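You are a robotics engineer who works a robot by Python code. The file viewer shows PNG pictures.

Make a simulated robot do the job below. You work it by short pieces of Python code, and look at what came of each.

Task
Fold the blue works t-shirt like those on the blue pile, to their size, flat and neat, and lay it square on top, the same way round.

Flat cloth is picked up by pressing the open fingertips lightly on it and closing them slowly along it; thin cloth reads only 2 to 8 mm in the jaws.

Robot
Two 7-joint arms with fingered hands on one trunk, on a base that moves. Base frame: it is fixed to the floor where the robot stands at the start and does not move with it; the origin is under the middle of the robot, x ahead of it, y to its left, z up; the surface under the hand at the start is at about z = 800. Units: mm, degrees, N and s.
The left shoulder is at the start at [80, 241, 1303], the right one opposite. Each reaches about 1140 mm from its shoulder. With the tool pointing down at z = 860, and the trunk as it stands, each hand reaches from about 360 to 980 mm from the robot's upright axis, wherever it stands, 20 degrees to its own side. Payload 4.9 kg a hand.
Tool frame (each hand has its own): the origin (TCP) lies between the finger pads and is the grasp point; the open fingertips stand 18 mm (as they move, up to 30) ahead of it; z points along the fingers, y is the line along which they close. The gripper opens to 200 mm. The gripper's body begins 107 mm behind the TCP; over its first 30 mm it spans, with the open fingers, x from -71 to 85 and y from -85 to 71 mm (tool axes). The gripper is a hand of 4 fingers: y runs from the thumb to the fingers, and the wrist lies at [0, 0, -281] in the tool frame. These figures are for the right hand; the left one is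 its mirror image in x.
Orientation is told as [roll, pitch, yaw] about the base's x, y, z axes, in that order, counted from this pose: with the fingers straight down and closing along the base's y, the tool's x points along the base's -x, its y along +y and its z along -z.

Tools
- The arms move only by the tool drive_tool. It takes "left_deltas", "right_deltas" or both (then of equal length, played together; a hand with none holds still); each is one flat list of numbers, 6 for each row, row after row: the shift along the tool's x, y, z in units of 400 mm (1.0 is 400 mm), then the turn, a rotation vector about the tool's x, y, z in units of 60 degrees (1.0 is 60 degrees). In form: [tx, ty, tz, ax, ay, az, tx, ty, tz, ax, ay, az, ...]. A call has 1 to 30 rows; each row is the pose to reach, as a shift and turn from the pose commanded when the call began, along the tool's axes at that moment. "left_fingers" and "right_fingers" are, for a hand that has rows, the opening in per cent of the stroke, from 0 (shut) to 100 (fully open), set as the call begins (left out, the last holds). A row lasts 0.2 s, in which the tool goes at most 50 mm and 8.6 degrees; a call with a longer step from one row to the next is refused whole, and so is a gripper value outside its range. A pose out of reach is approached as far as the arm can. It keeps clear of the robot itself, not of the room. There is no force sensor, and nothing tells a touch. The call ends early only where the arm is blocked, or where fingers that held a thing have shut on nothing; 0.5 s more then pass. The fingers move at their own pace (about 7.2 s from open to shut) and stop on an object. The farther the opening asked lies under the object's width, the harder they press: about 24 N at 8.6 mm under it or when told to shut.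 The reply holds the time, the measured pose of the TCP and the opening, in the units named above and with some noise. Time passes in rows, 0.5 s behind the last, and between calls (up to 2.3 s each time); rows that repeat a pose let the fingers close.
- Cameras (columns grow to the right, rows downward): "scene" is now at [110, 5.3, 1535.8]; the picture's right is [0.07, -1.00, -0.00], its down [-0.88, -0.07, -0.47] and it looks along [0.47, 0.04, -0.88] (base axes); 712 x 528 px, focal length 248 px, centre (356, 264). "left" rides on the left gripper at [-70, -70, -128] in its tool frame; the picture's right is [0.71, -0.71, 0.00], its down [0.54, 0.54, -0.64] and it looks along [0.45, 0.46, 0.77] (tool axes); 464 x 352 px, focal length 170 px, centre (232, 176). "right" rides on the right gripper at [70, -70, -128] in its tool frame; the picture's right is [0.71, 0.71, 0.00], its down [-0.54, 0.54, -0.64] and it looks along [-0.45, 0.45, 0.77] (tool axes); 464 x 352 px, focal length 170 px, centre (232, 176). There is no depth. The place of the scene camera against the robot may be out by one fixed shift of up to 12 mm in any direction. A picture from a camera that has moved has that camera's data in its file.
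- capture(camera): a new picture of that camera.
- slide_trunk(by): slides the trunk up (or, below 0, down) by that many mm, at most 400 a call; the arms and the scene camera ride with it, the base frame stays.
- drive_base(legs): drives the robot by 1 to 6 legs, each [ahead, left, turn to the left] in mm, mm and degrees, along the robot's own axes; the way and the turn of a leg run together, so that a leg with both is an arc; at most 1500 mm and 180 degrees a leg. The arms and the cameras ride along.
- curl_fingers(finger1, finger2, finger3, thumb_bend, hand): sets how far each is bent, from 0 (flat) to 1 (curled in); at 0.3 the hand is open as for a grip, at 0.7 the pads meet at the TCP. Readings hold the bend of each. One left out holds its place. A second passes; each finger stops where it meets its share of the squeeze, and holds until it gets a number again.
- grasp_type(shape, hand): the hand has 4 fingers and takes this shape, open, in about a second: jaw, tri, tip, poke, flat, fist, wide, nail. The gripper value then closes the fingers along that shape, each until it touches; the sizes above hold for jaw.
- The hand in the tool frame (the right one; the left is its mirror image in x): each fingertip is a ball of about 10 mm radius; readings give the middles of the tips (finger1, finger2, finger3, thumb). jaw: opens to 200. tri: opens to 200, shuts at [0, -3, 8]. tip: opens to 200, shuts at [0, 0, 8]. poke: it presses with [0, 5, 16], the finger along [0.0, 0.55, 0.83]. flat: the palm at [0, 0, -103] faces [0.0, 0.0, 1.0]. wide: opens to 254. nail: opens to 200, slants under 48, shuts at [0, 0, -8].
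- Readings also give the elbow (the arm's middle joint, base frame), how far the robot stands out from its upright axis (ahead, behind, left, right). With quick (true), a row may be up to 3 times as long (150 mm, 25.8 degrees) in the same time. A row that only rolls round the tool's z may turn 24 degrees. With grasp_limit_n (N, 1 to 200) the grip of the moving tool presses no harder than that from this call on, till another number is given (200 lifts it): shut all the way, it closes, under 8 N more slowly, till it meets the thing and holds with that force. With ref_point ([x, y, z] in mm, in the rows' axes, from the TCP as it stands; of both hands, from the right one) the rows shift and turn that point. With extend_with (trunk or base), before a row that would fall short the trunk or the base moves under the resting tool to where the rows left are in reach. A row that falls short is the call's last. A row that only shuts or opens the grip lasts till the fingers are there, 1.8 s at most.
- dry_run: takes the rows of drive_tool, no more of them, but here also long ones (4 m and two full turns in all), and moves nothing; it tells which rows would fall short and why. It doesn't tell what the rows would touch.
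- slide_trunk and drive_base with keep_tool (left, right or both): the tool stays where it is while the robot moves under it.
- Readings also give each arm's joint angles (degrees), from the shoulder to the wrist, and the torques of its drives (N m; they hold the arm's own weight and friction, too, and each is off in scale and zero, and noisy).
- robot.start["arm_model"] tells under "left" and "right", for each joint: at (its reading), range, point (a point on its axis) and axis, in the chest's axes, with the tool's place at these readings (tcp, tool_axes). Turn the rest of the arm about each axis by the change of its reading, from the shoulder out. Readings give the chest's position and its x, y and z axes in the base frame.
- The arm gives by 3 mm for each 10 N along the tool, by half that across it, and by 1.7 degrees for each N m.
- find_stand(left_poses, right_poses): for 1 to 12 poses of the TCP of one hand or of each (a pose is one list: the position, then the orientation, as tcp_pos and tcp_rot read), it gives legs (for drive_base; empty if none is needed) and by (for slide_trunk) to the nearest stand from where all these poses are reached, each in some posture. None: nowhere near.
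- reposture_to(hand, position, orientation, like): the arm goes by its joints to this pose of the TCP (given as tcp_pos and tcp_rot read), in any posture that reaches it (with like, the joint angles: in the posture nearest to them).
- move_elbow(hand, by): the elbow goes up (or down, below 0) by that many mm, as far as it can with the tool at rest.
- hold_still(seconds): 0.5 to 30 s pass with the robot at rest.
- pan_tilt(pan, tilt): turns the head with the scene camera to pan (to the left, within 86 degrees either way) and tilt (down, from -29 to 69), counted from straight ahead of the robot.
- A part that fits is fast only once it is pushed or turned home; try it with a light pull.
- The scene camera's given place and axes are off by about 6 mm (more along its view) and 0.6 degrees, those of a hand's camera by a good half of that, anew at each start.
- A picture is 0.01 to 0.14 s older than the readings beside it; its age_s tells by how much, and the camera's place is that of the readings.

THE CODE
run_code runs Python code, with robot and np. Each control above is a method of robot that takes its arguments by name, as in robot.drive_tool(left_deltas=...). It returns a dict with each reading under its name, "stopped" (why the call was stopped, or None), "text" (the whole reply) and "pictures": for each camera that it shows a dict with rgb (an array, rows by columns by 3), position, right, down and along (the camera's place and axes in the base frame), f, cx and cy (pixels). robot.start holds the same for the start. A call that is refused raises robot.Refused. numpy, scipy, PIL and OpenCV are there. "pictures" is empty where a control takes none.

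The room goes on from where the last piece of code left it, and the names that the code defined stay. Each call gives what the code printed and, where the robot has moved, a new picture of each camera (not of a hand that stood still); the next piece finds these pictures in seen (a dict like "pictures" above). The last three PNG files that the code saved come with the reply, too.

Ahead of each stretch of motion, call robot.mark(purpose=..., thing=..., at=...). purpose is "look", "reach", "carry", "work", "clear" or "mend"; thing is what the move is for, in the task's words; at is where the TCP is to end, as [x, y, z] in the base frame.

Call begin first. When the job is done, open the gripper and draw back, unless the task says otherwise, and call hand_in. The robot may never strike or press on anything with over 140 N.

Request:
begin()

```text
The code runs in /workdir/runs/start0.
clock: 0.0
left_tcp_pos: [625.5, 257.1, 1111.2]
left_tcp_rot: [0.0, 0.0, 0.1]
left_grip_width: 199.9
left_shape: jaw
left_bend: [0.3, 0.3, 0.3, 0.3]
left_fingertips: [[-109.5, 0.2, 7.3], [1.3, 110.6, 8.1], [110.3, -0.2, 7.4], [-0.2, -110.2, 7.7]]
left_joint angles: [50.4, 77.3, -67.5, 112.6, 85.9, -115.3, 148.7]
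left_joint torques: [-0.24, 29.49, 15.93, 5.33, -0.11, -0.15, -0.45]
left_elbow: [390.0, 555.0, 1220.0]
right_tcp_pos: [604.0, -290.4, 1127.1]
right_tcp_rot: [0.1, 0.1, 0.1]
right_grip_width: 199.9
right_shape: jaw
right_bend: [0.3, 0.3, 0.3, 0.3]
right_fingertips: [[108.9, -0.5, 8.8], [0.4, 109.7, 7.5], [-108.6, -0.5, 8.4], [0.0, -109.5, 7.5]]
right_joint angles: [55.3, 79.0, -66.9, 115.2, 89.4, -115.3, -32.6]
right_joint torques: [0.61, 27.35, 15.07, -0.97, -0.04, 0.01, -0.08]
right_elbow: [363.0, -583.0, 1234.0]
trunk travel left (down, up): [-321.0, 519.0]
robot x, y, heading: [0.1, -0.1, -0.3]
stands out: [750.0, 300.0, 650.0, 670.0]
chest position: [6.0, -0.2, 1303.2]
chest axes: [[1.0, 0.0, -0.0046], [0.0, 1.0, 0.0002], [0.0046, -0.0002, 1.0]]
head pan, tilt: [4.3, 61.7]
at 0 s; pictures: scene, right, left
```

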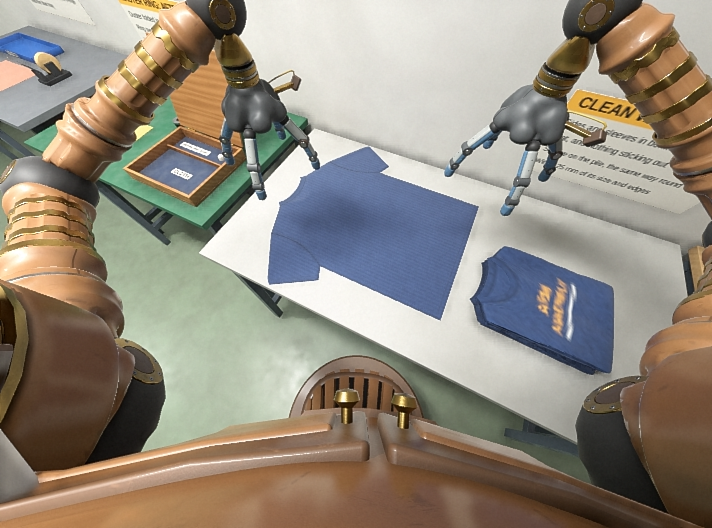

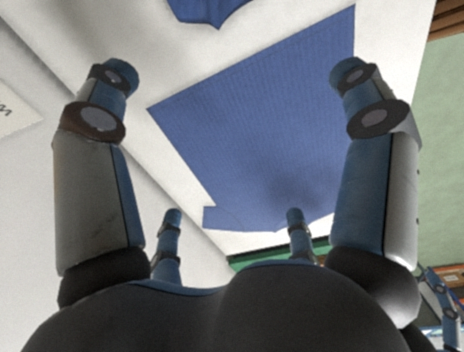

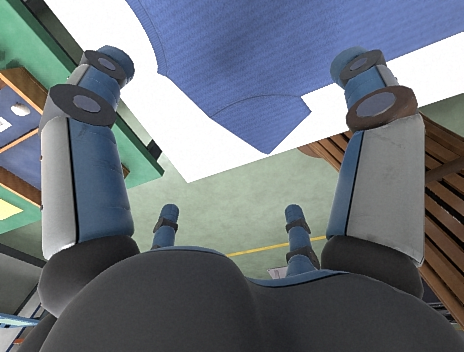

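```python
import numpy as np, cv2
from PIL import Image
S=robot.start
print(S.keys())
P=S['pictures']
for k,p in P.items():
    print(k,{a:(b if a!='rgb' else b.shape) for a,b in p.items()})
print(S['arm_model'])
def save(a,n,s=1):
    im=Image.fromarray(np.asarray(a).astype(np.uint8))
    if s!=1: im=im.resize((int(im.width*s),int(im.height*s)),Image.LANCZOS)
    im.save(n)
def ray(p,u,v):
    return np.array(p['along'])+np.array(p['right'])*(u-p['cx'])/p['f']+np.array(p['down'])*(v-p['cy'])/p['f']
def bp(p,u,v,z=800):
    d=ray(p,u,v);o=np.array(p['position']);return o+d*(z-o[2])/d[2]
def proj(p,X):
    X=np.asarray(X,float)-np.array(p['position'])
    w=X@np.array(p['along'])
    return np.stack([p['cx']+p['f']*(X@np.array(p['right']))/w,p['cy']+p['f']*(X@np.array(p['down']))/w],-1)
def ortho(p,x0,x1,y0,y1,z=800,res=1.0,grid=100):
    xs=np.arange(x1,x0,-res);ys=np.arange(y1,y0,-res)
    X,Y=np.meshgrid(xs,ys,indexing='ij')
    uv=proj(p,np.stack([X,Y,np.full_like(X,z)],-1)).astype(np.float32)
    im=cv2.remap(np.ascontiguousarray(p['rgb']),uv[...,0],uv[...,1],cv2.INTER_CUBIC)
    if grid:
        for x in range(int(np.ceil(x0/grid))*grid,int(x1),grid):
            r=int((x1-x)/res);cv2.line(im,(0,r),(12,r),(255,0,0),1);cv2.putText(im,str(x),(14,r+4),0,0.4,(255,0,0),1)
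        for y in range(int(np.ceil(y0/grid))*grid,int(y1),grid):
            c=int((y1-y)/res);cv2.line(im,(c,0),(c,12),(255,0,0),1);cv2.putText(im,str(y),(c-12,24),0,0.4,(255,0,0),1)
    return im
save(P['scene']['rgb'][100:430,180:712],'a.png',3)
save(ortho(P['scene'],0,1300,-1100,700,res=1.25),'b.png')
save(P['scene']['rgb'][70:230,520:712],'c.png',6)
```

```text
dict_keys(['stopped', 'text', 'clock', 'left_tcp_pos', 'left_tcp_rot', 'left_grip_width', 'left_shape', 'left_bend', 'left_fingertips', 'left_joint angles', 'left_joint torques', 'left_elbow', 'right_tcp_pos', 'right_tcp_rot', 'right_grip_width', 'right_shape', 'right_bend', 'right_fingertips', 'right_joint angles', 'right_joint torques', 'right_elbow', 'trunk travel left (down, up)', 'robot x, y, heading', 'stands out', 'chest position', 'chest axes', 'head pan, tilt', 'pictures', 'arm_model'])
scene {'position': array([ 110. ,    5.3, 1535.8]), 'right': array([ 7.460e-02, -9.972e-01, -5.000e-04]), 'down': array([-0.88  , -0.0656, -0.4704]), 'along': array([ 0.4691,  0.0355, -0.8824]), 'f': 247.6, 'cx': 356.0, 'cy': 264.0, 'age_s': 0.02, 'rgb': (528, 712, 3)}
right {'position': array([ 533.7, -359.7, 1254.3]), 'right': array([-0.7073,  0.7069,  0.0029]), 'down': array([0.5418, 0.5396, 0.6444]), 'along': array([ 0.4539,  0.4574, -0.7647]), 'f': 170.1, 'cx': 232.0, 'cy': 176.0, 'age_s': 0.042, 'rgb': (352, 464, 3)}
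left {'position': array([ 695.4,  187.4, 1240.5]), 'right': array([-0.7068, -0.7074, -0.0026]), 'down': array([-0.5431,  0.5402,  0.6429]), 'along': array([-0.4534,  0.4557, -0.7659]), 'f': 170.1, 'cx': 232.0, 'cy': 176.0, 'age_s': 0.026, 'rgb': (352, 464, 3)}
{'left': {'at': [50.42, 77.25, -67.49, 112.58, 85.86, -115.31, 148.69], 'range': [[-107.0, 107.0], [-66.0, 124.0], [-147.0, 147.0], [2.0, 147.0], [-164.0, 164.0], [-115.0, 115.0], [-172.0, 172.0]], 'point': [[73.5, 241.2, 110.8], [74.0, 241.1, 0.5], [157.5, 342.0, -28.8], [384.0, 555.6, -81.4], [481.6, 474.1, -26.7], [612.5, 257.4, 94.5], [613.2, 257.4, 24.5]], 'axis': [[-0.0046, 0.0002, 1.0], [0.7707, -0.6372, 0.0037], [-0.6225, -0.7517, 0.2179], [0.1693, -0.4012, -0.9002], [-0.4665, 0.772, -0.4318], [-0.8537, -0.5207, -0.0086], [-0.0098, -0.0005, 1.0]], 'slides': [False, False, False, False, False, False, False], 'tcp': [615.3, 257.5, -186.2], 'tool_axes': [[-1.0, -0.0012, -0.0098], [-0.0012, 1.0, 0.0005], [0.0098, 0.0005, -1.0]]}, 'right': {'at': [55.34, 78.95, -66.89, 115.21, 89.36, -115.29, -32.61], 'range': [[-107.0, 107.0], [-66.0, 124.0], [-147.0, 147.0], [2.0, 147.0], [-164.0, 164.0], [-115.0, 115.0], [-172.0, 172.0]], 'point': [[73.5, -240.7, 110.8], [74.0, -240.7, 0.5], [149.0, -349.0, -24.8], [357.0, -582.7, -67.8], [455.9, -504.2, -11.0], [591.6, -290.6, 110.4], [592.1, -290.4, 40.4]], 'axis': [[0.0046, -0.0002, -1.0], [-0.8226, -0.5686, -0.0037], [0.559, -0.8074, -0.1889], [-0.2268, -0.368, 0.9017], [0.4835, 0.7612, 0.4322], [0.8429, -0.5381, 0.0048], [0.0071, 0.002, -1.0]], 'slides': [False, False, False, False, False, False, False], 'tcp': [593.5, -290.0, -170.3], 'tool_axes': [[-1.0, -0.001, -0.0071], [-0.001, 1.0, 0.002], [0.0071, 0.002, -1.0]]}}
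at 0 s; pictures: a.png, b.png, c.png
```

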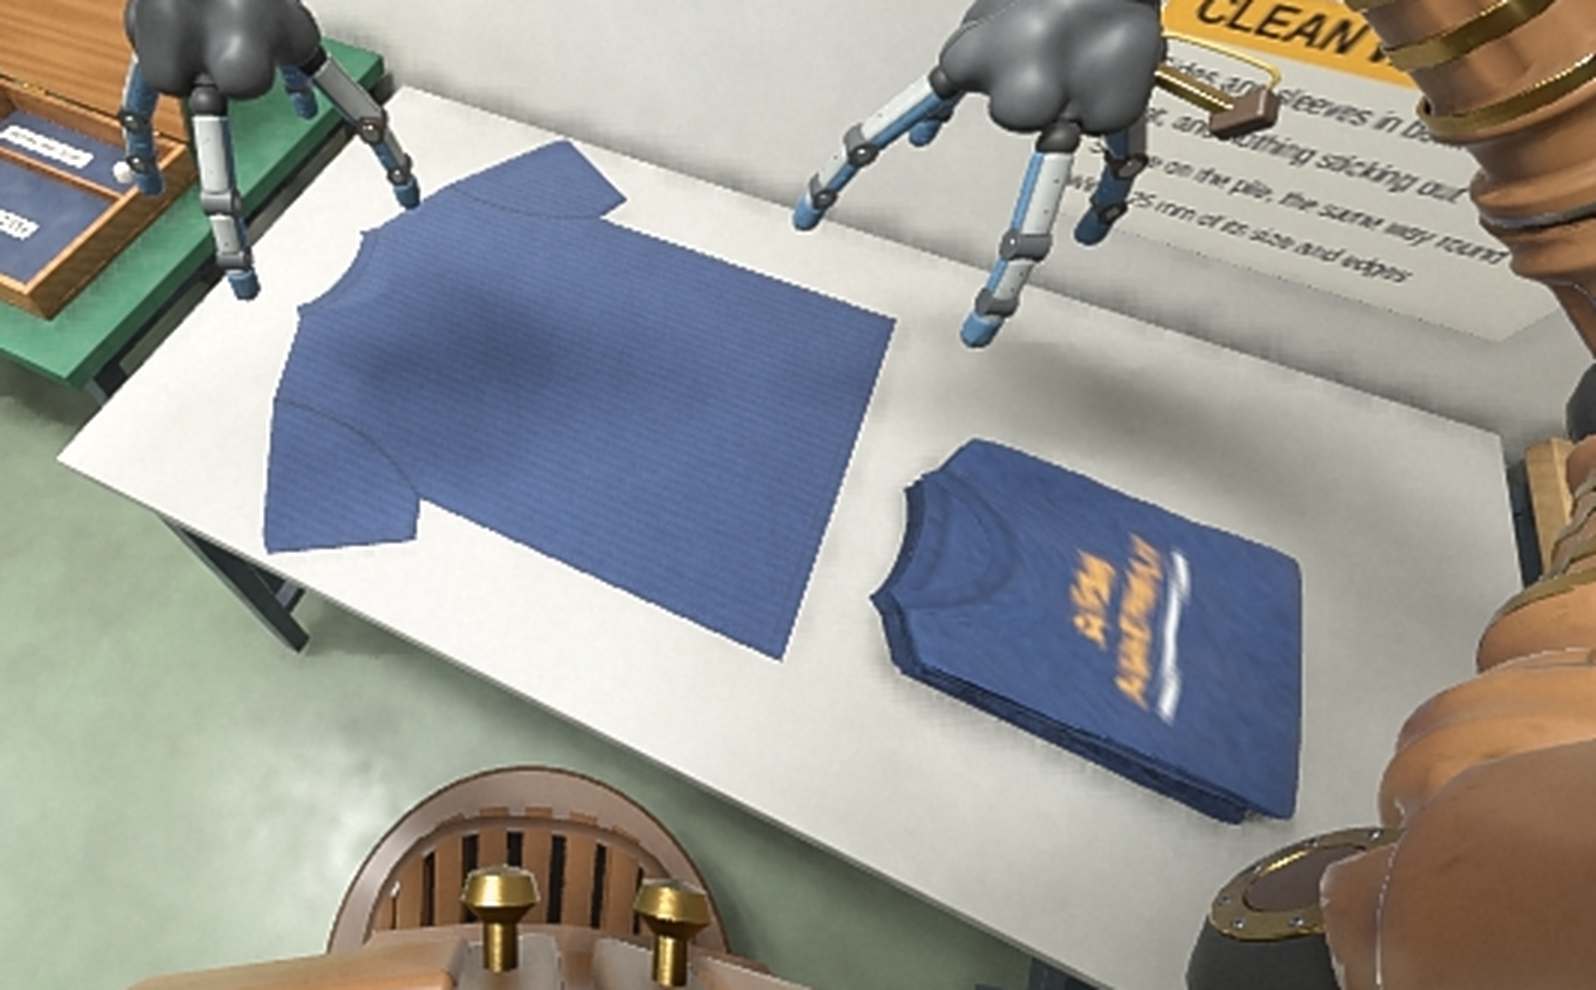

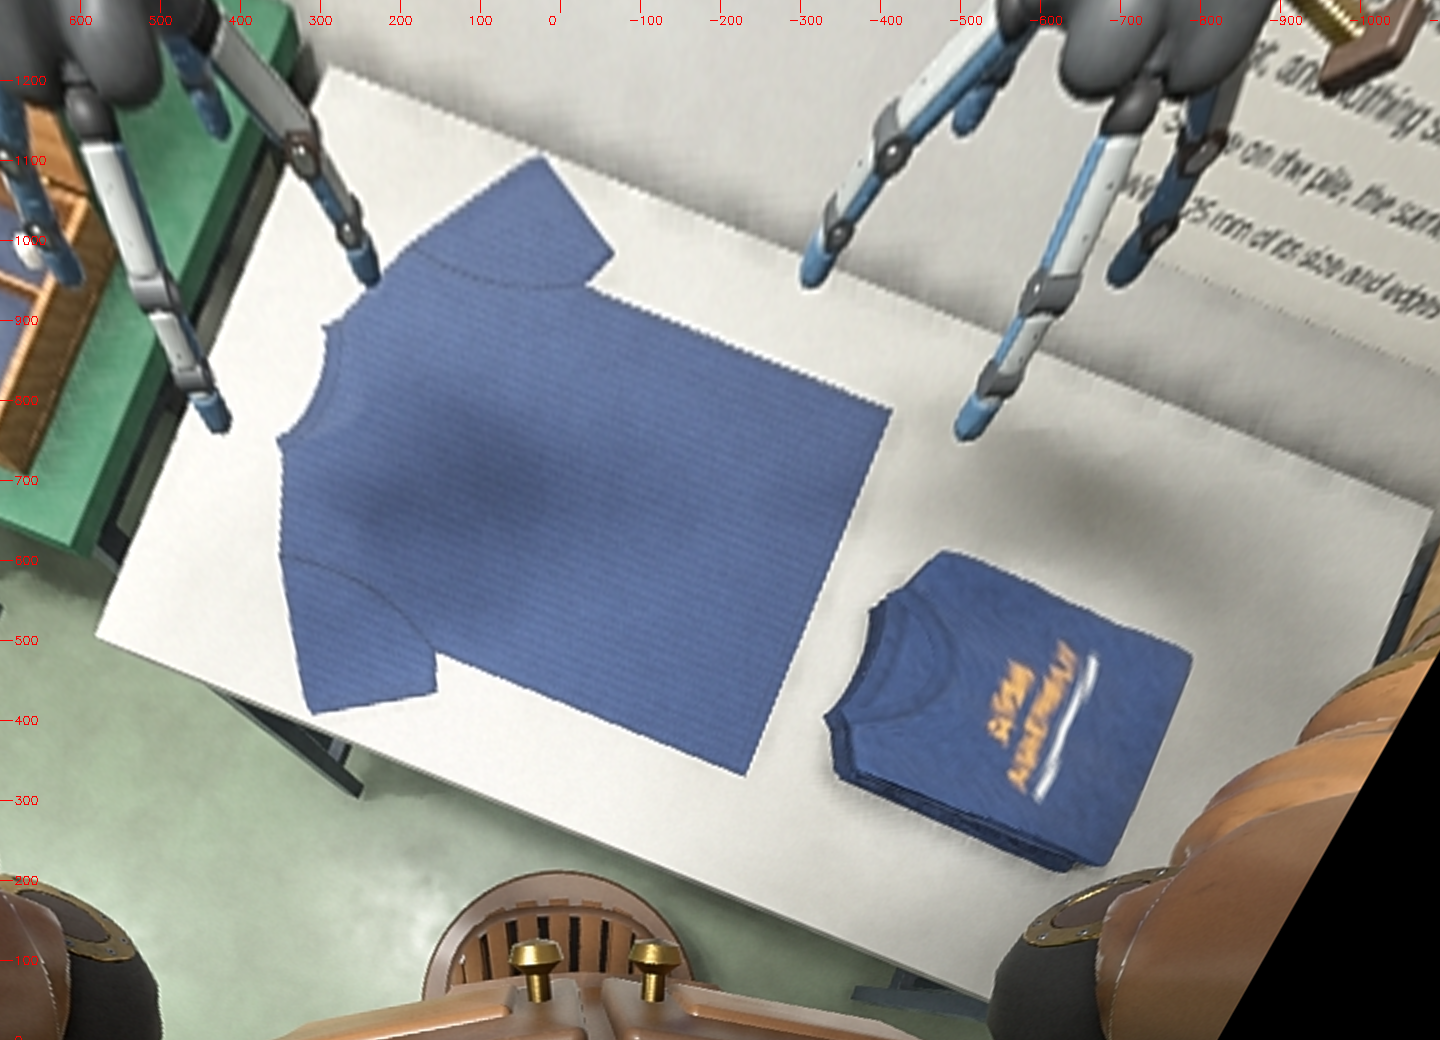

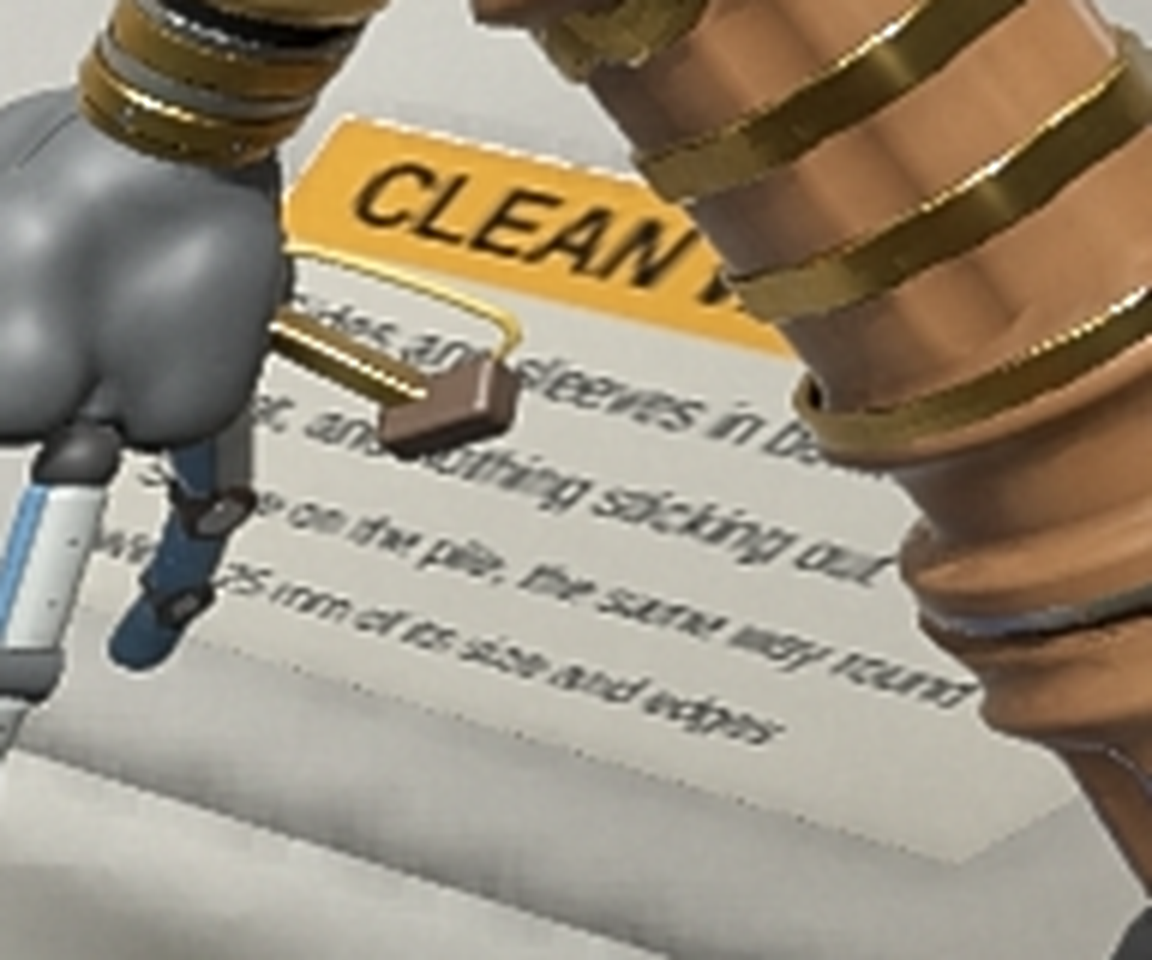

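```python
save(P['left']['rgb'][0:220,100:400],'a.png',5)
save(P['right']['rgb'][0:260,120:420],'b.png',5)
save(P['scene']['rgb'][230:390,440:640],'c.png',7)
print([m for m in dir(robot) if not m.startswith('_')])
```

```text
['Refused', 'start']
at 0 s; pictures: a.png, b.png, c.png
```

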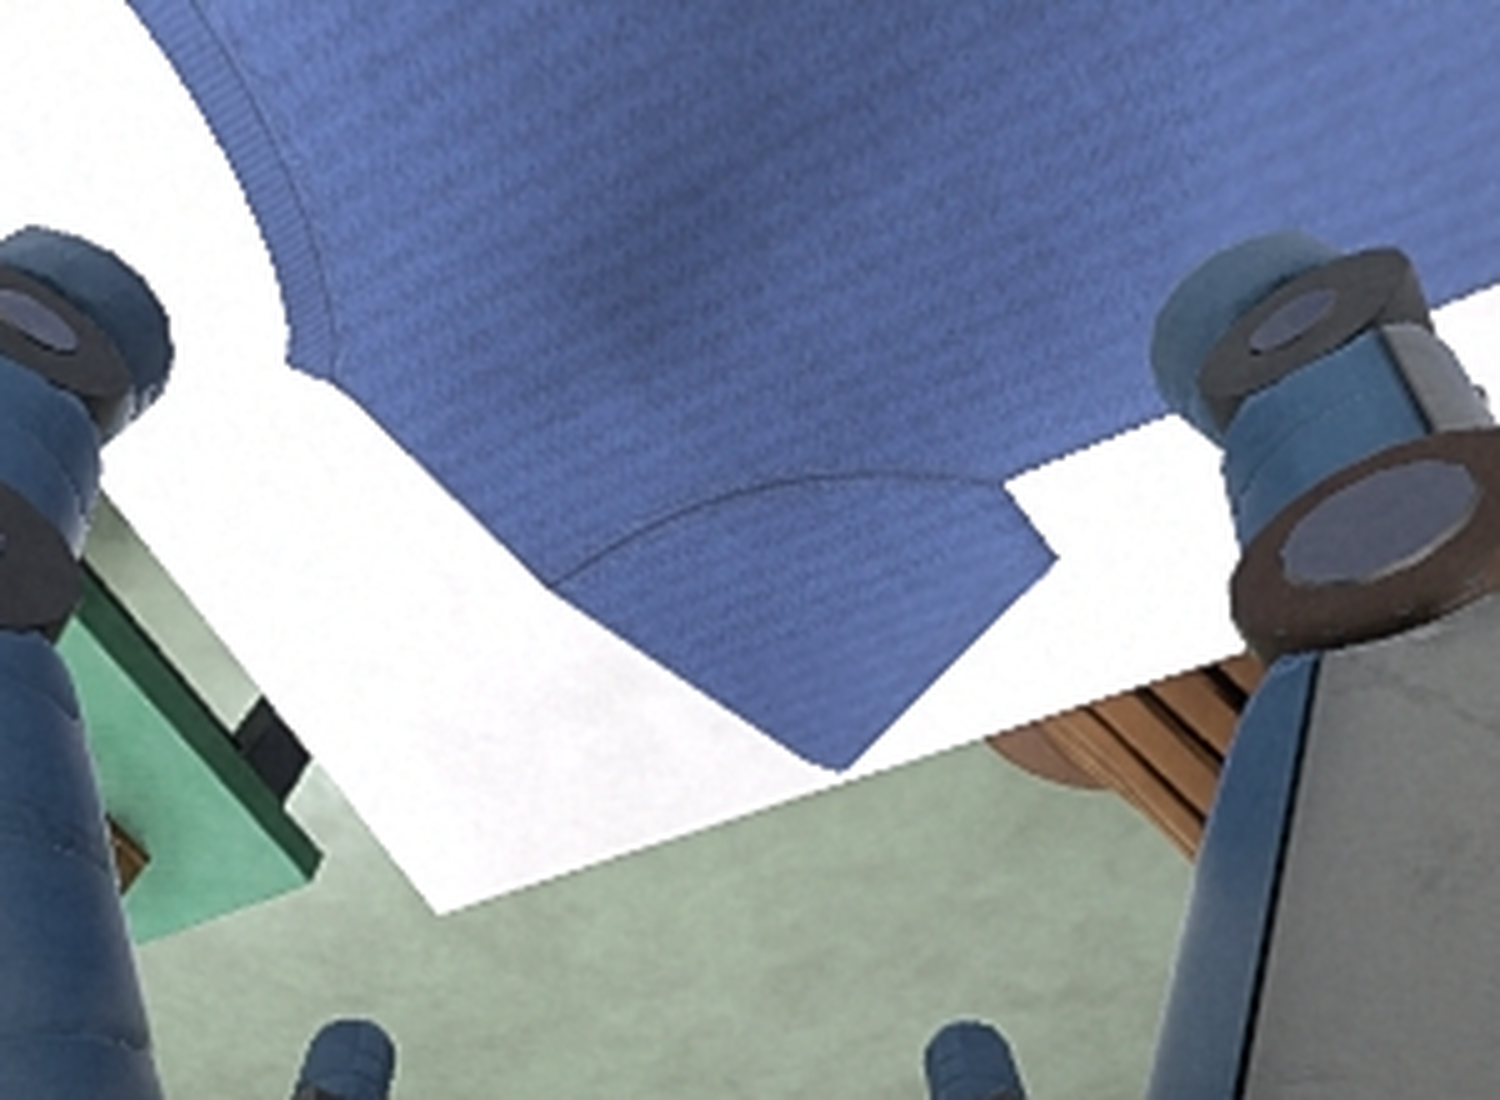

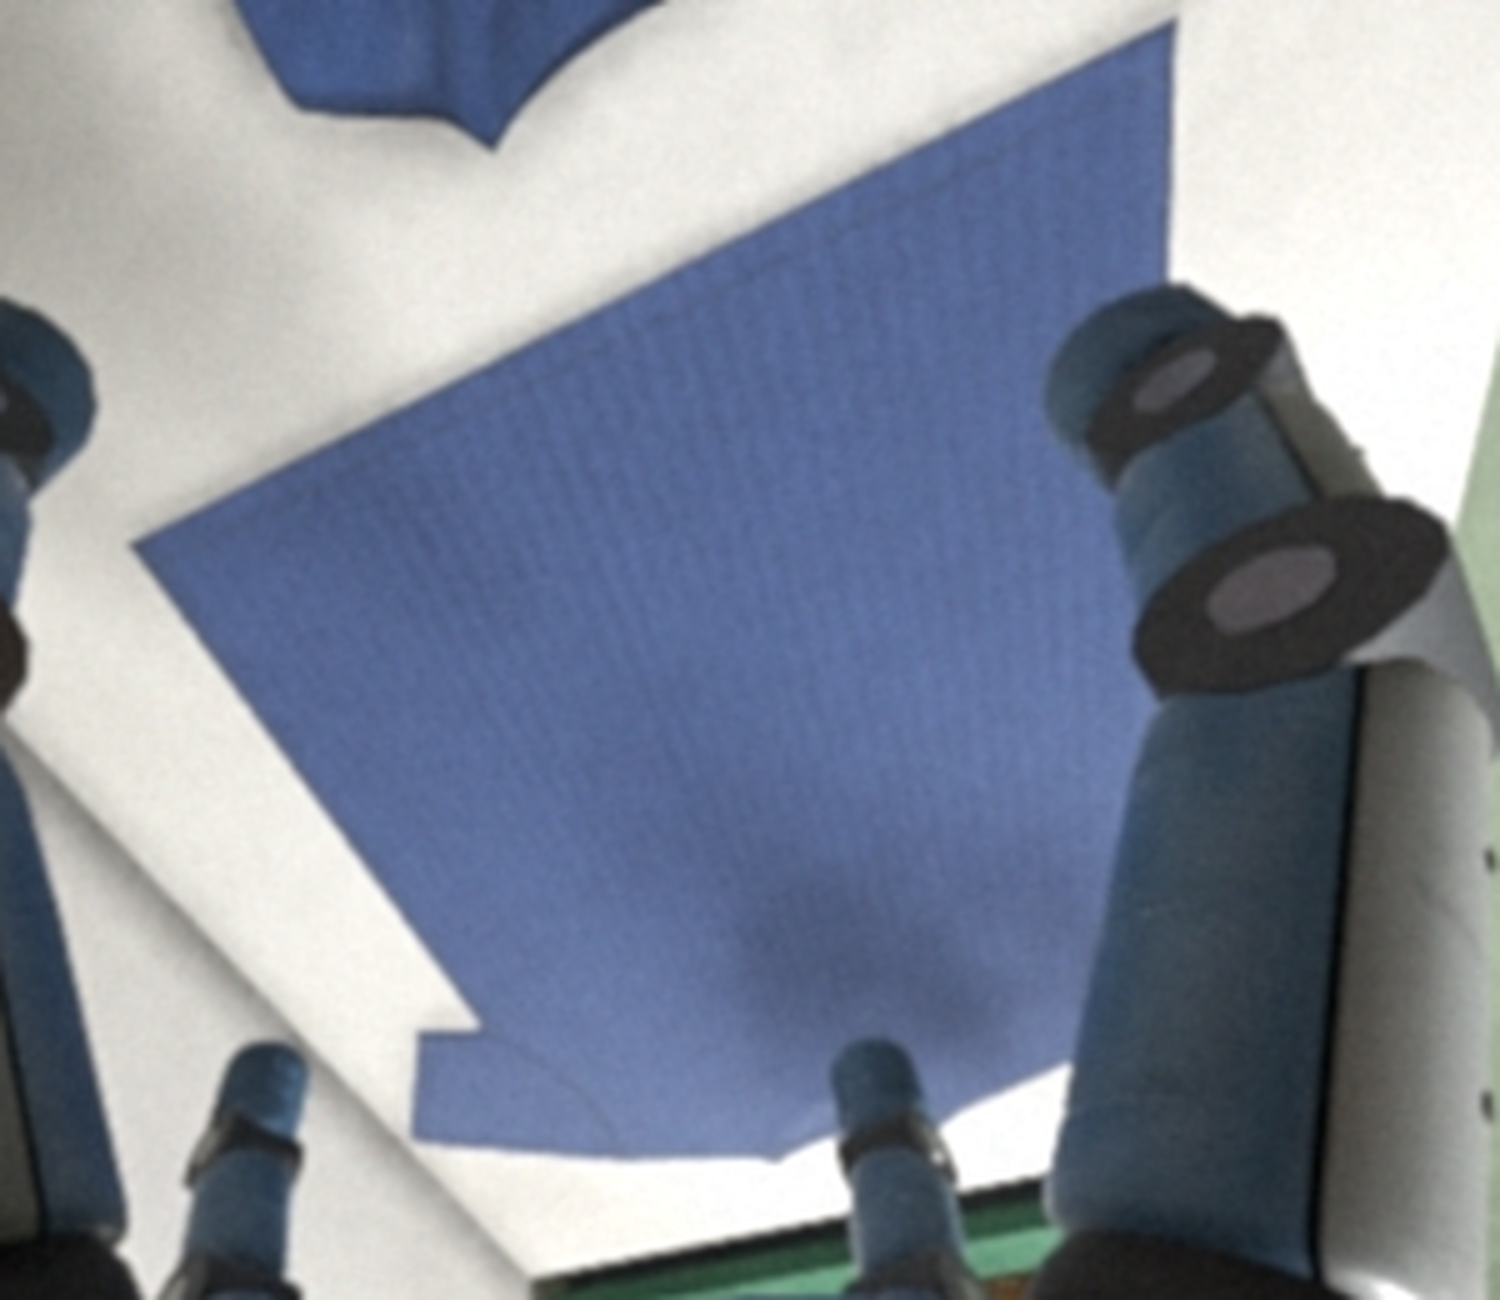

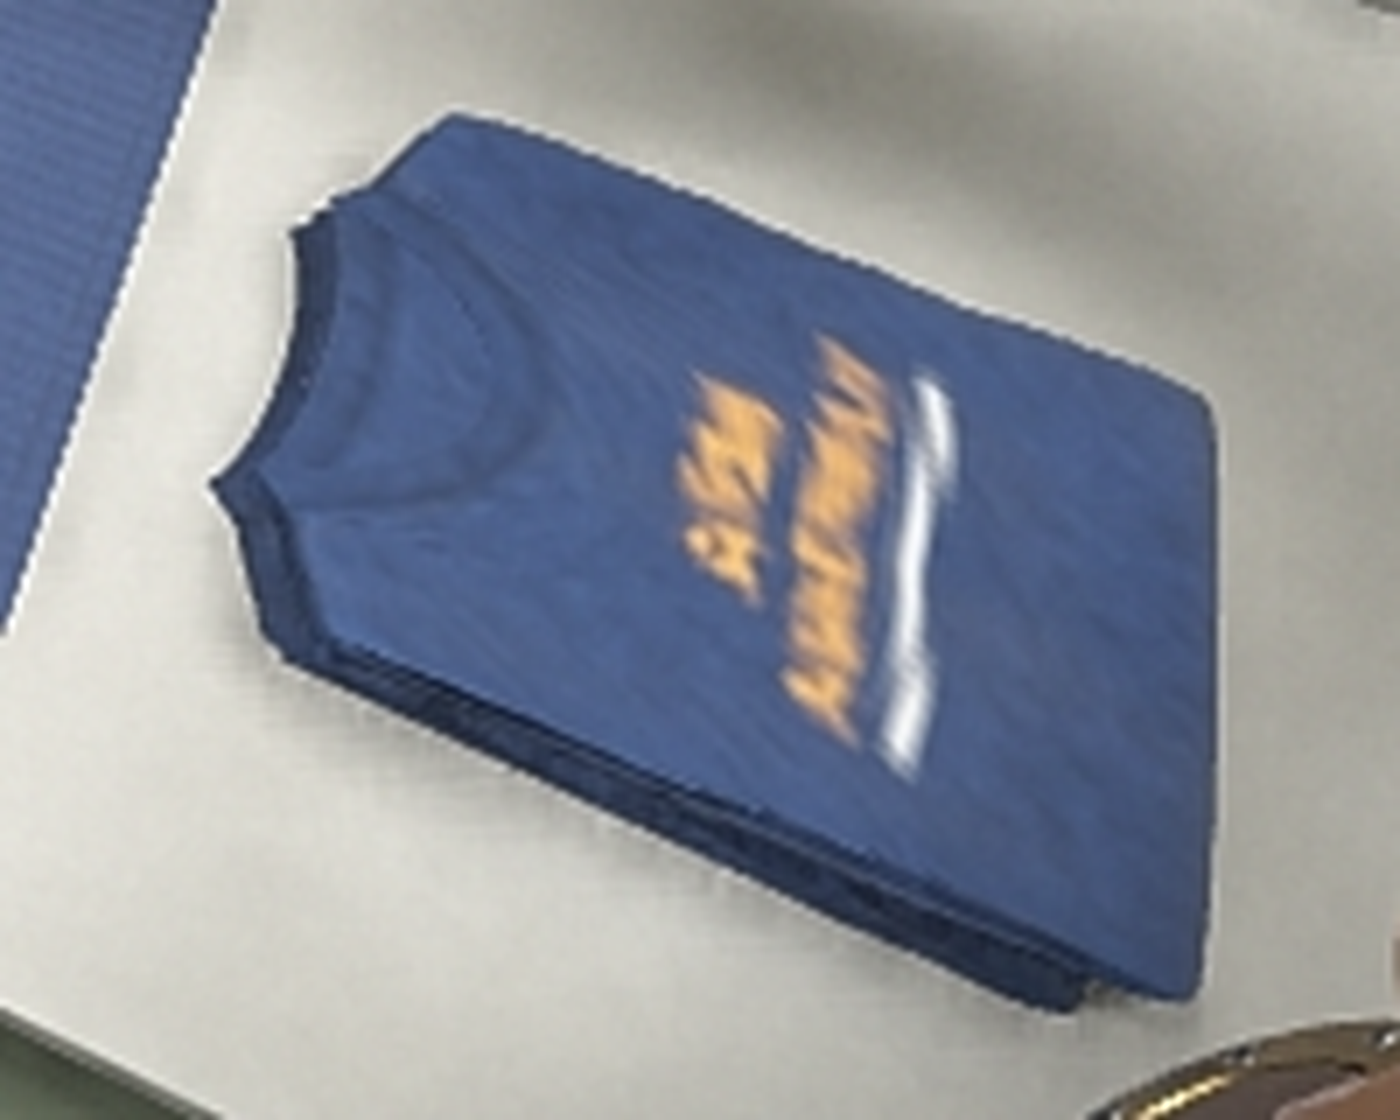

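```python
def tri(obs):
    A=np.zeros((3,3));b=np.zeros(3)
    for p,u,v in obs:
        d=ray(p,u,v);d/=np.linalg.norm(d);M=np.eye(3)-np.outer(d,d);A+=M;b+=M@np.array(p['position'])
    X=np.linalg.solve(A,b)
    return X,[np.round(proj(p,X)-[u,v],1) for p,u,v in obs]
sc=lambda x,y:(P['scene'],180+x/3,100+y/3)
lf=lambda x,y:(P['left'],100+x/5,y/5)
rt=lambda x,y:(P['right'],120+x/5,y/5)
sp=lambda x,y:(P['scene'],440+x/7,230+y/7)
pts={'tablecorner':[sc(57,459),lf(438,914)],'nearsleevetip':[sc(266,553),lf(842,773)],'nearsleeve2':[sc(416,539),lf(1059,557)],'nearpit':[sc(420,498),lf(1004,484)],
'nearcollar':[sc(298,308),lf(287,362)],'nearshoulder':[sc(274,400),lf(549,586)],'hemnear':[sc(781,661),rt(1177,17)],'hemfar':[sc(896,319),rt(130,543)],'farpit':[sc(603,217),rt(482,1029)],
'farsleeve2':[sc(627,201),rt(417,1031)],'farsleevetip':[sc(567,139),rt(412,1140)],'farcollar':[sc(362,232),rt(778,1162)],'pilecollarfar':[sp(290,232),rt(494,152)],'pileshfar':[sp(452,113),rt(298,108)]}
for k,o in pts.items():
    X,r=tri(o);print(k,X.round(1),r,[bp(*q,z=801)[:2].round(0) for q in o])
```

```text
tablecorner [515.  596.1 780.7] [array([-0.6, -0.3]), array([ 0.4, -0.5])] [array([503., 578.]), array([523., 581.])]
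nearsleevetip [410.1 313.8 790.1] [array([0.2, 0. ]), array([-0.1,  0.2])] [array([406., 310.]), array([417., 310.])]
nearsleeve2 [438.3 152.4 791.8] [array([ 0.4, -0.1]), array([-0.3,  0.4])] [array([434., 152.]), array([444., 152.])]
nearpit [489.7 154.7 790.9] [array([ 0.6, -0.1]), array([-0.5,  0.7])] [array([484., 155.]), array([495., 154.])]
nearcollar [771.1 364.1 773.4] [array([ 0., -0.]), array([-0.,  0.])] [array([747., 351.]), array([767., 353.])]
nearshoulder [614.9 355.8 782.8] [array([0.3, 0. ]), array([-0.2,  0.3])] [array([603., 348.]), array([618., 348.])]
hemnear [ 333.3 -228.   797.7] [array([-1.7, -1.4]), array([ 1.3, -4.6])] [array([ 329., -232.]), array([ 339., -224.])]
hemfar [ 791.7 -413.3  802.1] [array([-0.8, -1.4]), array([-0. , -2.6])] [array([ 786., -416.]), array([ 799., -410.])]
farpit [938.8 -35.6 813.7] [array([-0.1, -1.8]), array([ 0.7, -1.7])] [array([942., -37.]), array([960., -21.])]
farsleeve2 [978.1 -68.8 810.7] [array([-0.1, -2.1]), array([ 0.8, -2. ])] [array([977., -70.]), array([1000.,  -57.])]
farsleevetip [1096.6   21.3  815. ] [array([ 0.1, -1.7]), array([ 0.7, -1.5])] [array([1104.,   21.]), array([1126.,   39.])]
farcollar [890.9 293.5 808.6] [array([-0.3, -1.9]), array([ 0.5, -1.5])] [array([889., 293.]), array([906., 314.])]
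pilecollarfar [ 544.9 -385.7  792.3] [array([-1.7, -1.3]), array([-0.4, -4.5])] [array([ 535., -386.]), array([ 549., -380.])]
pileshfar [ 582.8 -441.   847.7] [array([-2.2, -1.4]), array([-1.3, -6. ])] [array([ 610., -478.]), array([ 594., -444.])]
at 0 s; pictures: none, as the robot has not moved
```

```python
from scipy.spatial.transform import Rotation as Rot, Slerp
R0=np.diag([-1.,1,-1])
def Rof(rpy): return Rot.from_euler('xyz',rpy,degrees=True).as_matrix()@R0
def rpyof(R): return Rot.from_matrix(R@R0.T).as_euler('xyz',degrees=True)
def tips(r,h): return np.array(r[h+'_tcp_pos'])+np.array(r[h+'_fingertips'])@Rof(r[h+'_tcp_rot']).T
def tiles(p,Xs,rad=10,half=14,s=12):
    out=[]
    for X in Xs:
        uv=proj(p,X);u0,v0=int(uv[0])-half,int(uv[1])-half
        im=cv2.resize(np.ascontiguousarray(p['rgb'][v0:v0+2*half,u0:u0+2*half]),None,fx=s,fy=s,interpolation=cv2.INTER_CUBIC)
        d=(X-p['position'])@p['along']
        cv2.circle(im,(int((uv[0]-u0)*s),int((uv[1]-v0)*s)),int(rad*p['f']/d*s),(255,0,0),1)
        out.append(im)
    return np.hstack(out)
a=np.vstack([tiles(P['scene'],tips(S,'left')),tiles(P['scene'],tips(S,'right')),tiles(P['left'],tips(S,'left'),half=28,s=6),tiles(P['right'],tips(S,'right'),half=28,s=6)])
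save(a,'a.png')
```

```text
at 0 s; pictures: a.png
```

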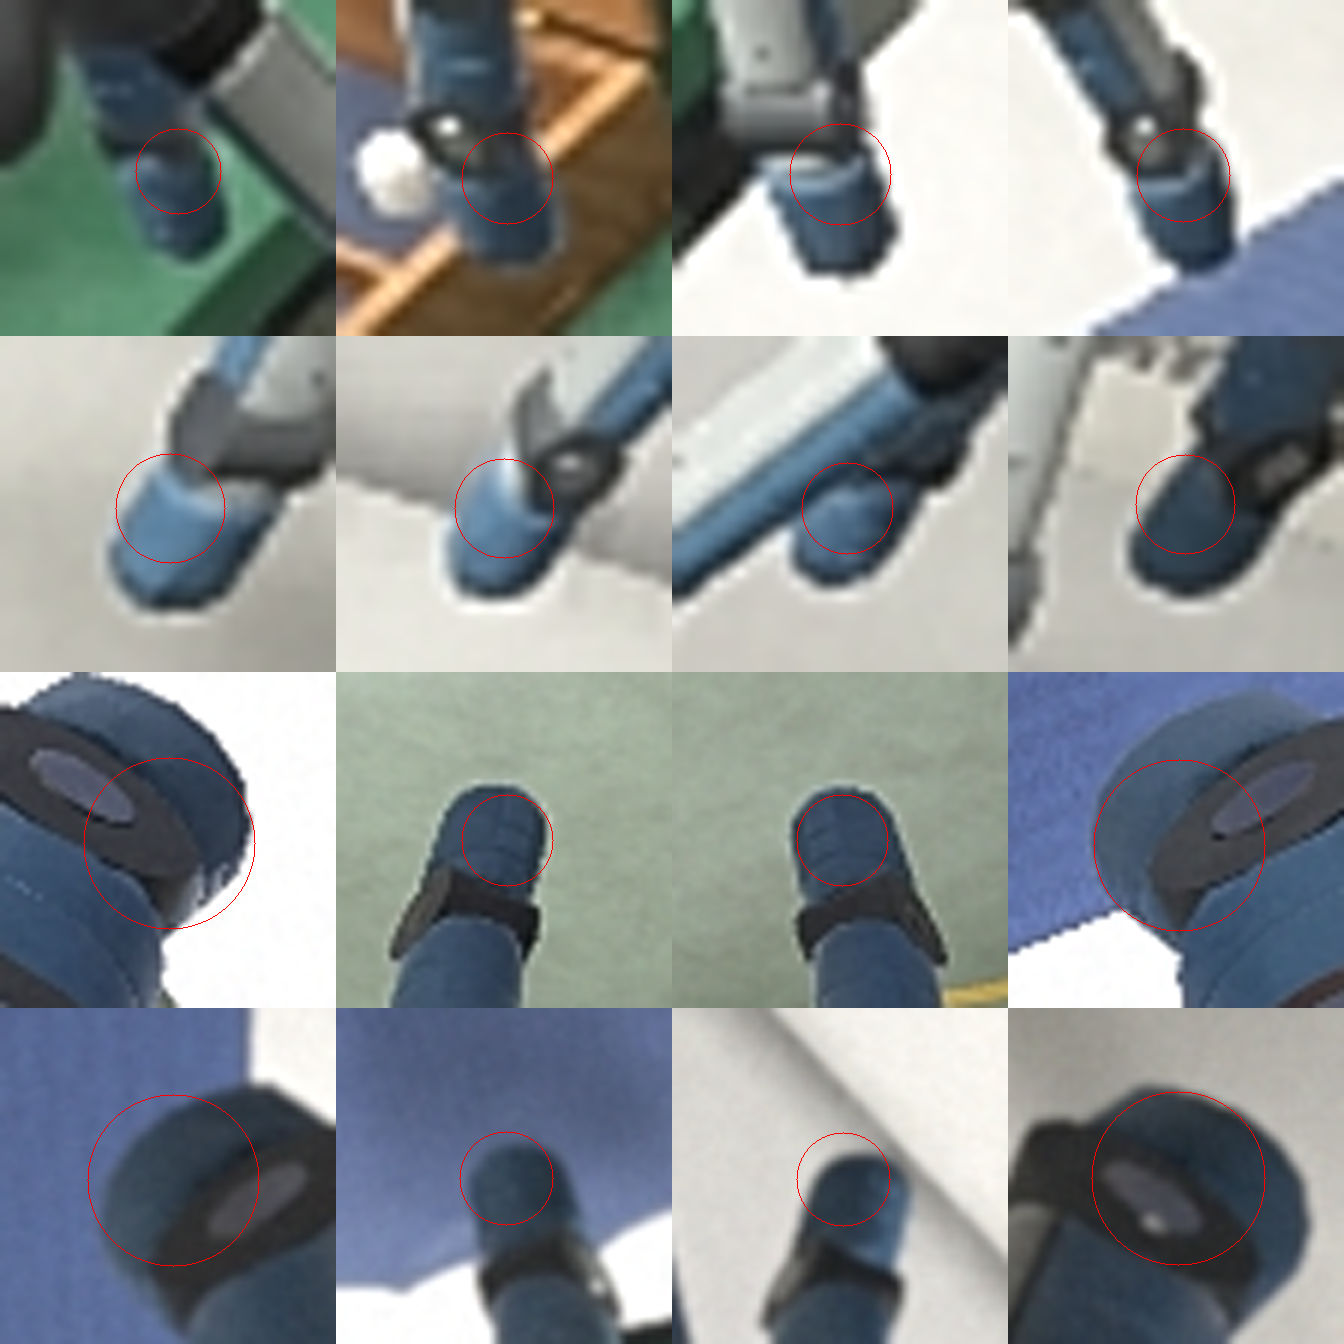

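```python
from scipy.optimize import least_squares
def corr(p,c):
    M=np.stack([p['right'],p['down'],p['along']],1)
    U,_,Vt=np.linalg.svd(M);M=U@Vt
    M2=M@Rot.from_rotvec(np.radians(c[3:6])).as_matrix()
    q=dict(p);q['position']=np.array(p['position'])+M@c[:3];q['right'],q['down'],q['along']=M2.T
    return q
names={id(P[k]):k for k in P}
flat=[k for k in pts if not k.startswith('pile')]
tipobs=[]
for h,offs in (('left',[(5,48),(2,45),(2,50),(8,48)]),('right',[(-5,48),(-8,42),(-12,30),(-2,45)])):
    for X,o in zip(tips(S,h),offs): tipobs.append(('scene',X,proj(P['scene'],X)+np.array(o)/12,1.0))
for h,offs in (('left',[(-12,-35),(-5,-5),(2,-5),(5,-30)]),('right',[(18,5),(13,15),(18,25),(35,10)])):
    for X,o,s in zip(tips(S,h),offs,[3,1,1,3]): tipobs.append((h,X,proj(P[h],X)+np.array(o)/6,s))
def res(x):
    C={'scene':x[0:6],'left':x[6:12],'right':x[12:18]};z=x[18];r=[]
    Q={k:corr(P[k],C[k]) for k in C}
    for i,k in enumerate(flat):
        X=np.r_[x[19+2*i:21+2*i],z+(0 if k=='tablecorner' else 2)]
        for p,u,v in pts[k]: r+=list((proj(Q[names[id(p)]],X)-[u,v])/0.5)
    for n,X,uv,s in tipobs: r+=list((proj(Q[n],X)-uv)/s)
    r+=list(C['scene']/[7,7,8,.5,.5,.5])+list(C['left']/[2.5,2.5,3.5,.35,.35,.35])+list(C['right']/[2.5,2.5,3.5,.35,.35,.35])+[(z-800)/10]
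    return np.array(r)
x0=np.r_[np.zeros(18),800,np.concatenate([bp(*pts[k][0])[:2] for k in flat])]
sol=least_squares(res,x0);x=sol.x
cov=np.linalg.inv(sol.jac.T@sol.jac)
print(x[:19].round(2),np.sqrt(np.diag(cov))[:19].round(2),sol.cost)
CAL={'scene':x[0:6],'left':x[6:12],'right':x[12:18]};ZT=x[18]
for i,k in enumerate(flat):print(k,x[19+2*i:21+2*i].round(1))
Q={k:corr(P[k],CAL[k]) for k in P}
for k in ('pilecollarfar','pileshfar'): print(k,tri([(Q[names[id(p)]],u,v) for p,u,v in pts[k]]))
for n,xy in dict(nl=(57,459),fl=(404,86),fr=(1499,434),n2=(1125,985)).items():
    _,u,v=sc(*xy);print(n,bp(Q['scene'],u,v,ZT).round(1))
```

```text
[ 1.2300e+00 -6.6000e+00  6.0000e-02  2.3000e-01 -1.4000e-01  1.5000e-01
  2.0000e-02  8.8000e-01  2.4400e+00 -2.5000e-01  7.0000e-02 -1.9000e-01
 -2.2500e+00 -1.6300e+00 -4.2000e-01  4.5000e-01 -2.3000e-01  2.0000e-01
  8.0071e+02] [3.02 2.59 1.77 0.21 0.2  0.13 1.2  1.13 1.1  0.22 0.25 0.21 1.11 1.01
 1.08 0.18 0.21 0.2  2.04] 11.015702943165977
tablecorner [517.4 584.8]
nearsleevetip [415.7 312.4]
nearsleeve2 [443.4 154.5]
nearpit [494.  156.6]
nearcollar [762.7 355.8]
nearshoulder [615.3 350.9]
hemnear [ 338.5 -229.7]
hemfar [ 795.  -416.4]
farpit [954.5 -35. ]
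farsleeve2 [991.9 -69.6]
farsleevetip [1117.6   23. ]
farcollar [902.5 296. ]
pilecollarfar (array([ 546.74894509, -386.40012037,  799.63272974]), [array([-0.2, -0.2]), array([-0.1, -0.6])])
pileshfar (array([ 583.40387161, -440.37464253,  856.51214936]), [array([-0.6, -0.4]), array([-0.4, -1.7])])
nl [516.3 584.6 800.7]
fl [1233.8  288.8  800.7]
fr [  670.  -1091.8   800.7]
n2 [  84.2 -491.3  800.7]
at 0 s; pictures: none, as the robot has not moved
```

```python
TH=-22.25
RT=Rot.from_euler('z',TH,degrees=True).as_matrix()   # table (v,u,z) -> base
def W(p): return np.asarray(p,float)@RT.T
def T(p): return np.asarray(p,float)@RT
def cam(pics,k): return corr(pics[k],CAL[k])
def orthoT(p,v0,v1,u0,u1,z=802,res=1.0,grid=50,lines=True):
    vs=np.arange(v1,v0,-res);us=np.arange(u1,u0,-res)
    V,U=np.meshgrid(vs,us,indexing='ij')
    Xw=W(np.stack([V,U,np.full_like(V,z)],-1))
    uv=proj(p,Xw).astype(np.float32)-0.5
    uv[((Xw-p['position'])@p['along'])<1]=-100
    im=cv2.remap(np.ascontiguousarray(p['rgb']),uv[...,0],uv[...,1],cv2.INTER_CUBIC)
    if grid:
        for v in range(int(np.ceil(v0/grid))*grid,int(v1),grid):
            r=int((v1-v)/res);cv2.putText(im,str(v),(2,r+4),0,0.4,(255,0,0),1)
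            for u in range(int(np.ceil(u0/grid))*grid,int(u1),grid):
                c=int((u1-u)/res)
                if lines: cv2.drawMarker(im,(c,r),(255,60,0),cv2.MARKER_CROSS,5,1)
        for u in range(int(np.ceil(u0/grid))*grid,int(u1),grid):
            c=int((u1-u)/res);cv2.putText(im,str(u),(c-14,12),0,0.4,(255,0,0),1)
    return im
for i,k in enumerate(flat):print(k,T(np.r_[x[19+2*i:21+2*i],0])[:2].round(1))
for n,xy in dict(nl=(57,459),fl=(404,86),fr=(1499,434),n2=(1125,985)).items():
    _,u,v=sc(*xy);print(n,T(bp(Q['scene'],u,v,ZT)).round(1))
for z in (801,840,855):
    print(z,[T(bp(Q['scene'],*sp(*xy)[1:],z))[:2].round(0) for xy in [(452,113),(1212,400),(1195,1000),(325,650),(280,660),(1060,1015),(210,482),(290,232),(255,470),(345,200)]])
save(orthoT(Q['scene'],200,1100,-800,800,res=1.1),'a.png')
save(orthoT(Q['scene'],350,750,-600,-100,z=850,res=0.5),'b.png')
```

```text
tablecorner [257.4 737.2]
nearsleevetip [266.4 446.5]
nearsleeve2 [351.9 310.9]
nearpit [397.9 331.9]
nearcollar [571.2 618.1]
nearshoulder [436.6 557.8]
hemnear [400.3 -84.4]
hemfar [893.5 -84.4]
farpit [896.7 329. ]
farsleeve2 [944.4 311.1]
farsleevetip [1025.7  444.4]
farcollar [723.2 615.7]
nl [256.5 736.5 800.7]
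fl [1032.6  734.5  800.7]
fr [1033.5 -756.8  800.7]
n2 [ 264.  -422.9  800.7]
801 [array([ 755., -208.]), array([ 750., -549.]), array([ 466., -545.]), array([ 454., -212.]), array([ 441., -195.]), array([ 437., -498.]), array([ 507., -149.]), array([ 651., -151.]), array([ 522., -165.]), array([ 681., -171.])]
840 [array([ 721., -195.]), array([ 716., -518.]), array([ 447., -514.]), array([ 436., -198.]), array([ 423., -182.]), array([ 420., -469.]), array([ 486., -138.]), array([ 622., -141.]), array([ 500., -154.]), array([ 650., -159.])]
855 [array([ 708., -189.]), array([ 703., -505.]), array([ 440., -502.]), array([ 428., -193.]), array([ 417., -177.]), array([ 413., -458.]), array([ 478., -134.]), array([ 611., -137.]), array([ 492., -150.]), array([ 639., -155.])]
at 0 s; pictures: a.png, b.png
```

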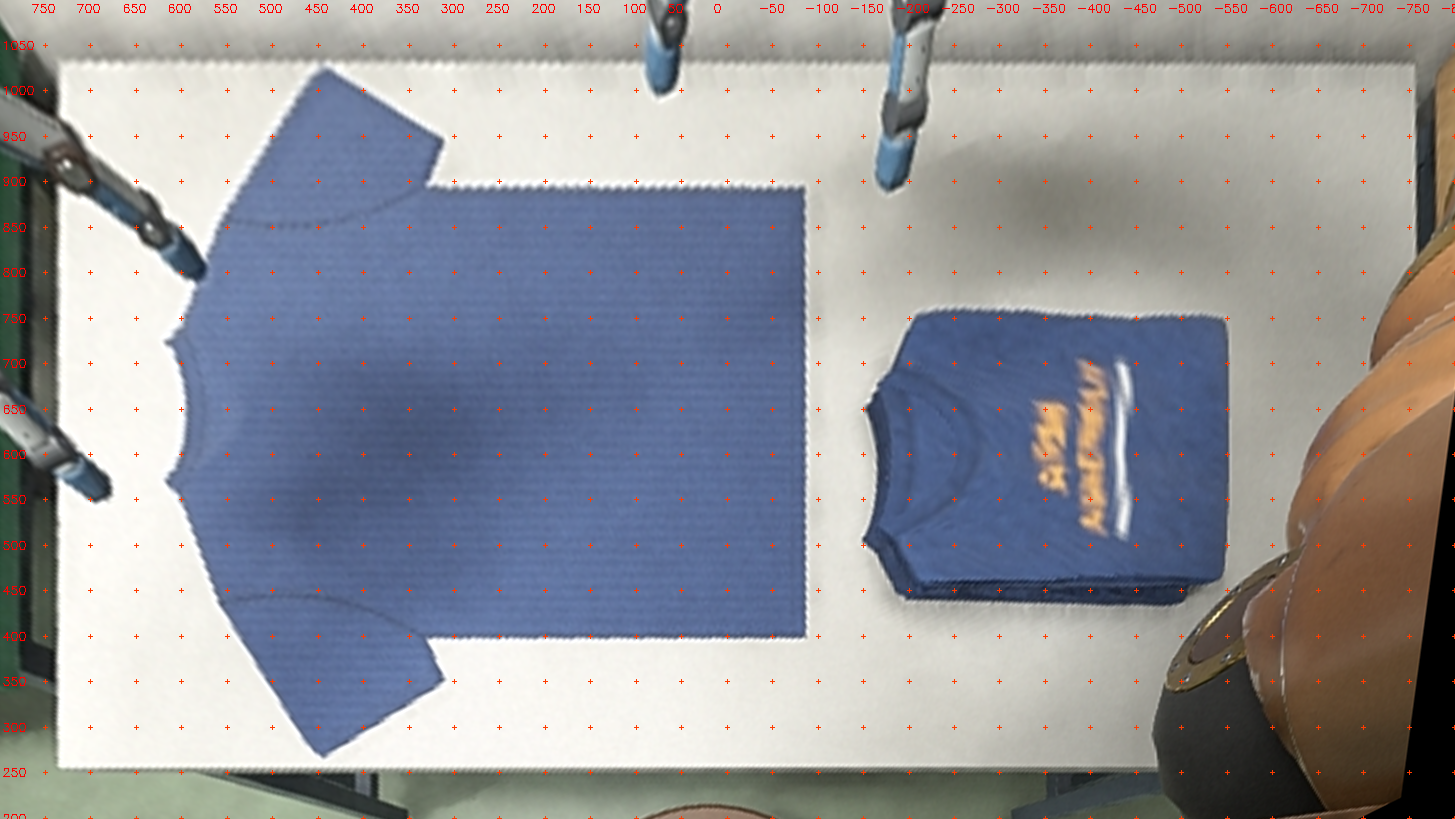

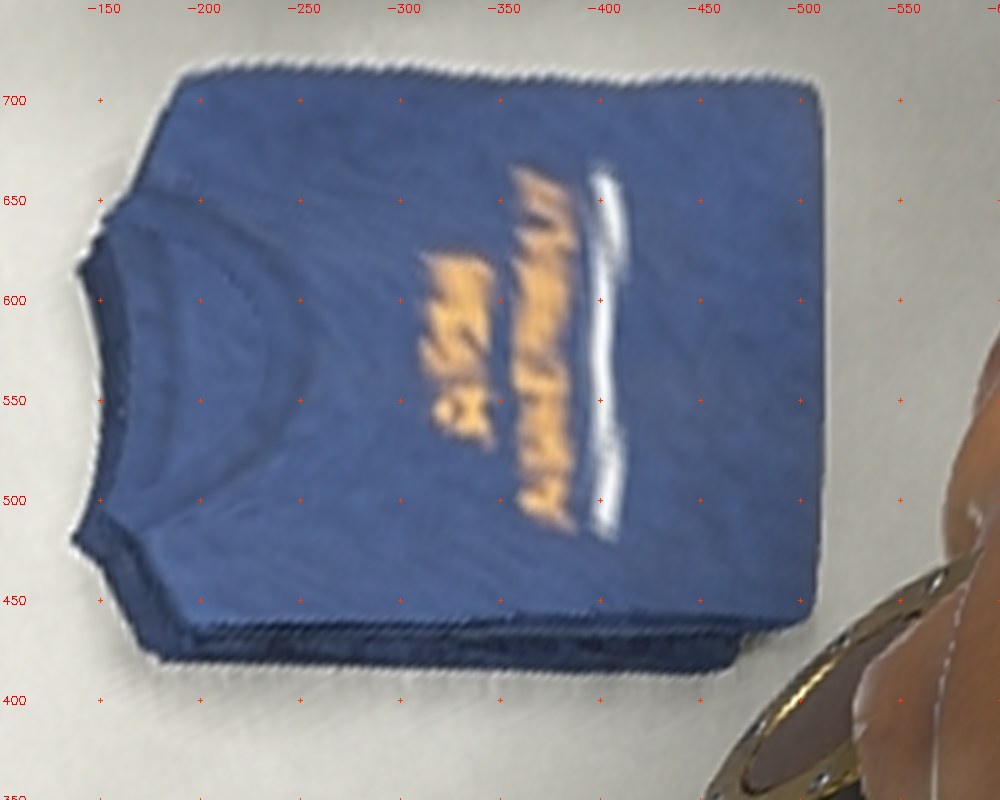

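```python
im=P['left']['rgb'].copy()
def drawpoly(im,p,X,col=(255,0,0),s=1):
    X=np.asarray(X,float);ok=((X-p['position'])@p['along'])>20
    uv=proj(p,X)*s
    for i in range(len(X)-1):
        if ok[i] and ok[i+1] and np.abs(uv[i:i+2]).max()<5000: cv2.line(im,tuple(int(a) for a in uv[i]),tuple(int(a) for a in uv[i+1]),col,1)
im=cv2.resize(im,None,fx=3,fy=3,interpolation=cv2.INTER_CUBIC)
t=np.linspace(0,2*np.pi,60)
for z,r in ((0,300),(200,250),(400,200),(600,150),(800,120)):
    drawpoly(im,Q['left'],np.c_[r*np.cos(t),r*np.sin(t),z+0*t],s=3)
save(im,'a.png')
save(P['scene']['rgb'][260:480,200:620],'b.png',3.5)
print('foot',T(bp(Q['scene'],279,316,20)),T(bp(Q['scene'],505,431,20)))
for z in (0,100,200,300,400): print(z,bp(Q['scene'],358,355,z))
def pose(v,u,z,yaw=0,pitch=0,roll=0):
    R=RT@Rot.from_euler('y',pitch,degrees=True).as_matrix()@Rot.from_euler('x',roll,degrees=True).as_matrix()@Rot.from_euler('z',yaw,degrees=True).as_matrix()@R0
    return W([v,u,z]),R
def pl(p): return [float(a) for a in np.r_[p[0],rpyof(p[1])]]
r=robot.find_stand(left_poses=[pl(pose(310,430,820)),pl(pose(985,430,820)),pl(pose(720,430,840))],right_poses=[pl(pose(420,-50,820)),pl(pose(880,-50,820))]);print(r['text'])
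```

```text
foot [289.3599725 685.2679295  20.       ] [ 305.97094615 -694.48546851   20.        ]
0 [335.06857859  14.92526705   0.        ]
100 [320.82796941  14.24830007 100.        ]
200 [306.58736023  13.57133309 200.        ]
300 [292.34675105  12.89436612 300.        ]
400 [278.10614188  12.21739914 400.        ]
legs: [[225.0, -150.0, 0.0], [0.0, 0.0, -30.0]]
by: 0.0
at 0 s; pictures: scene, a.png, b.png
```

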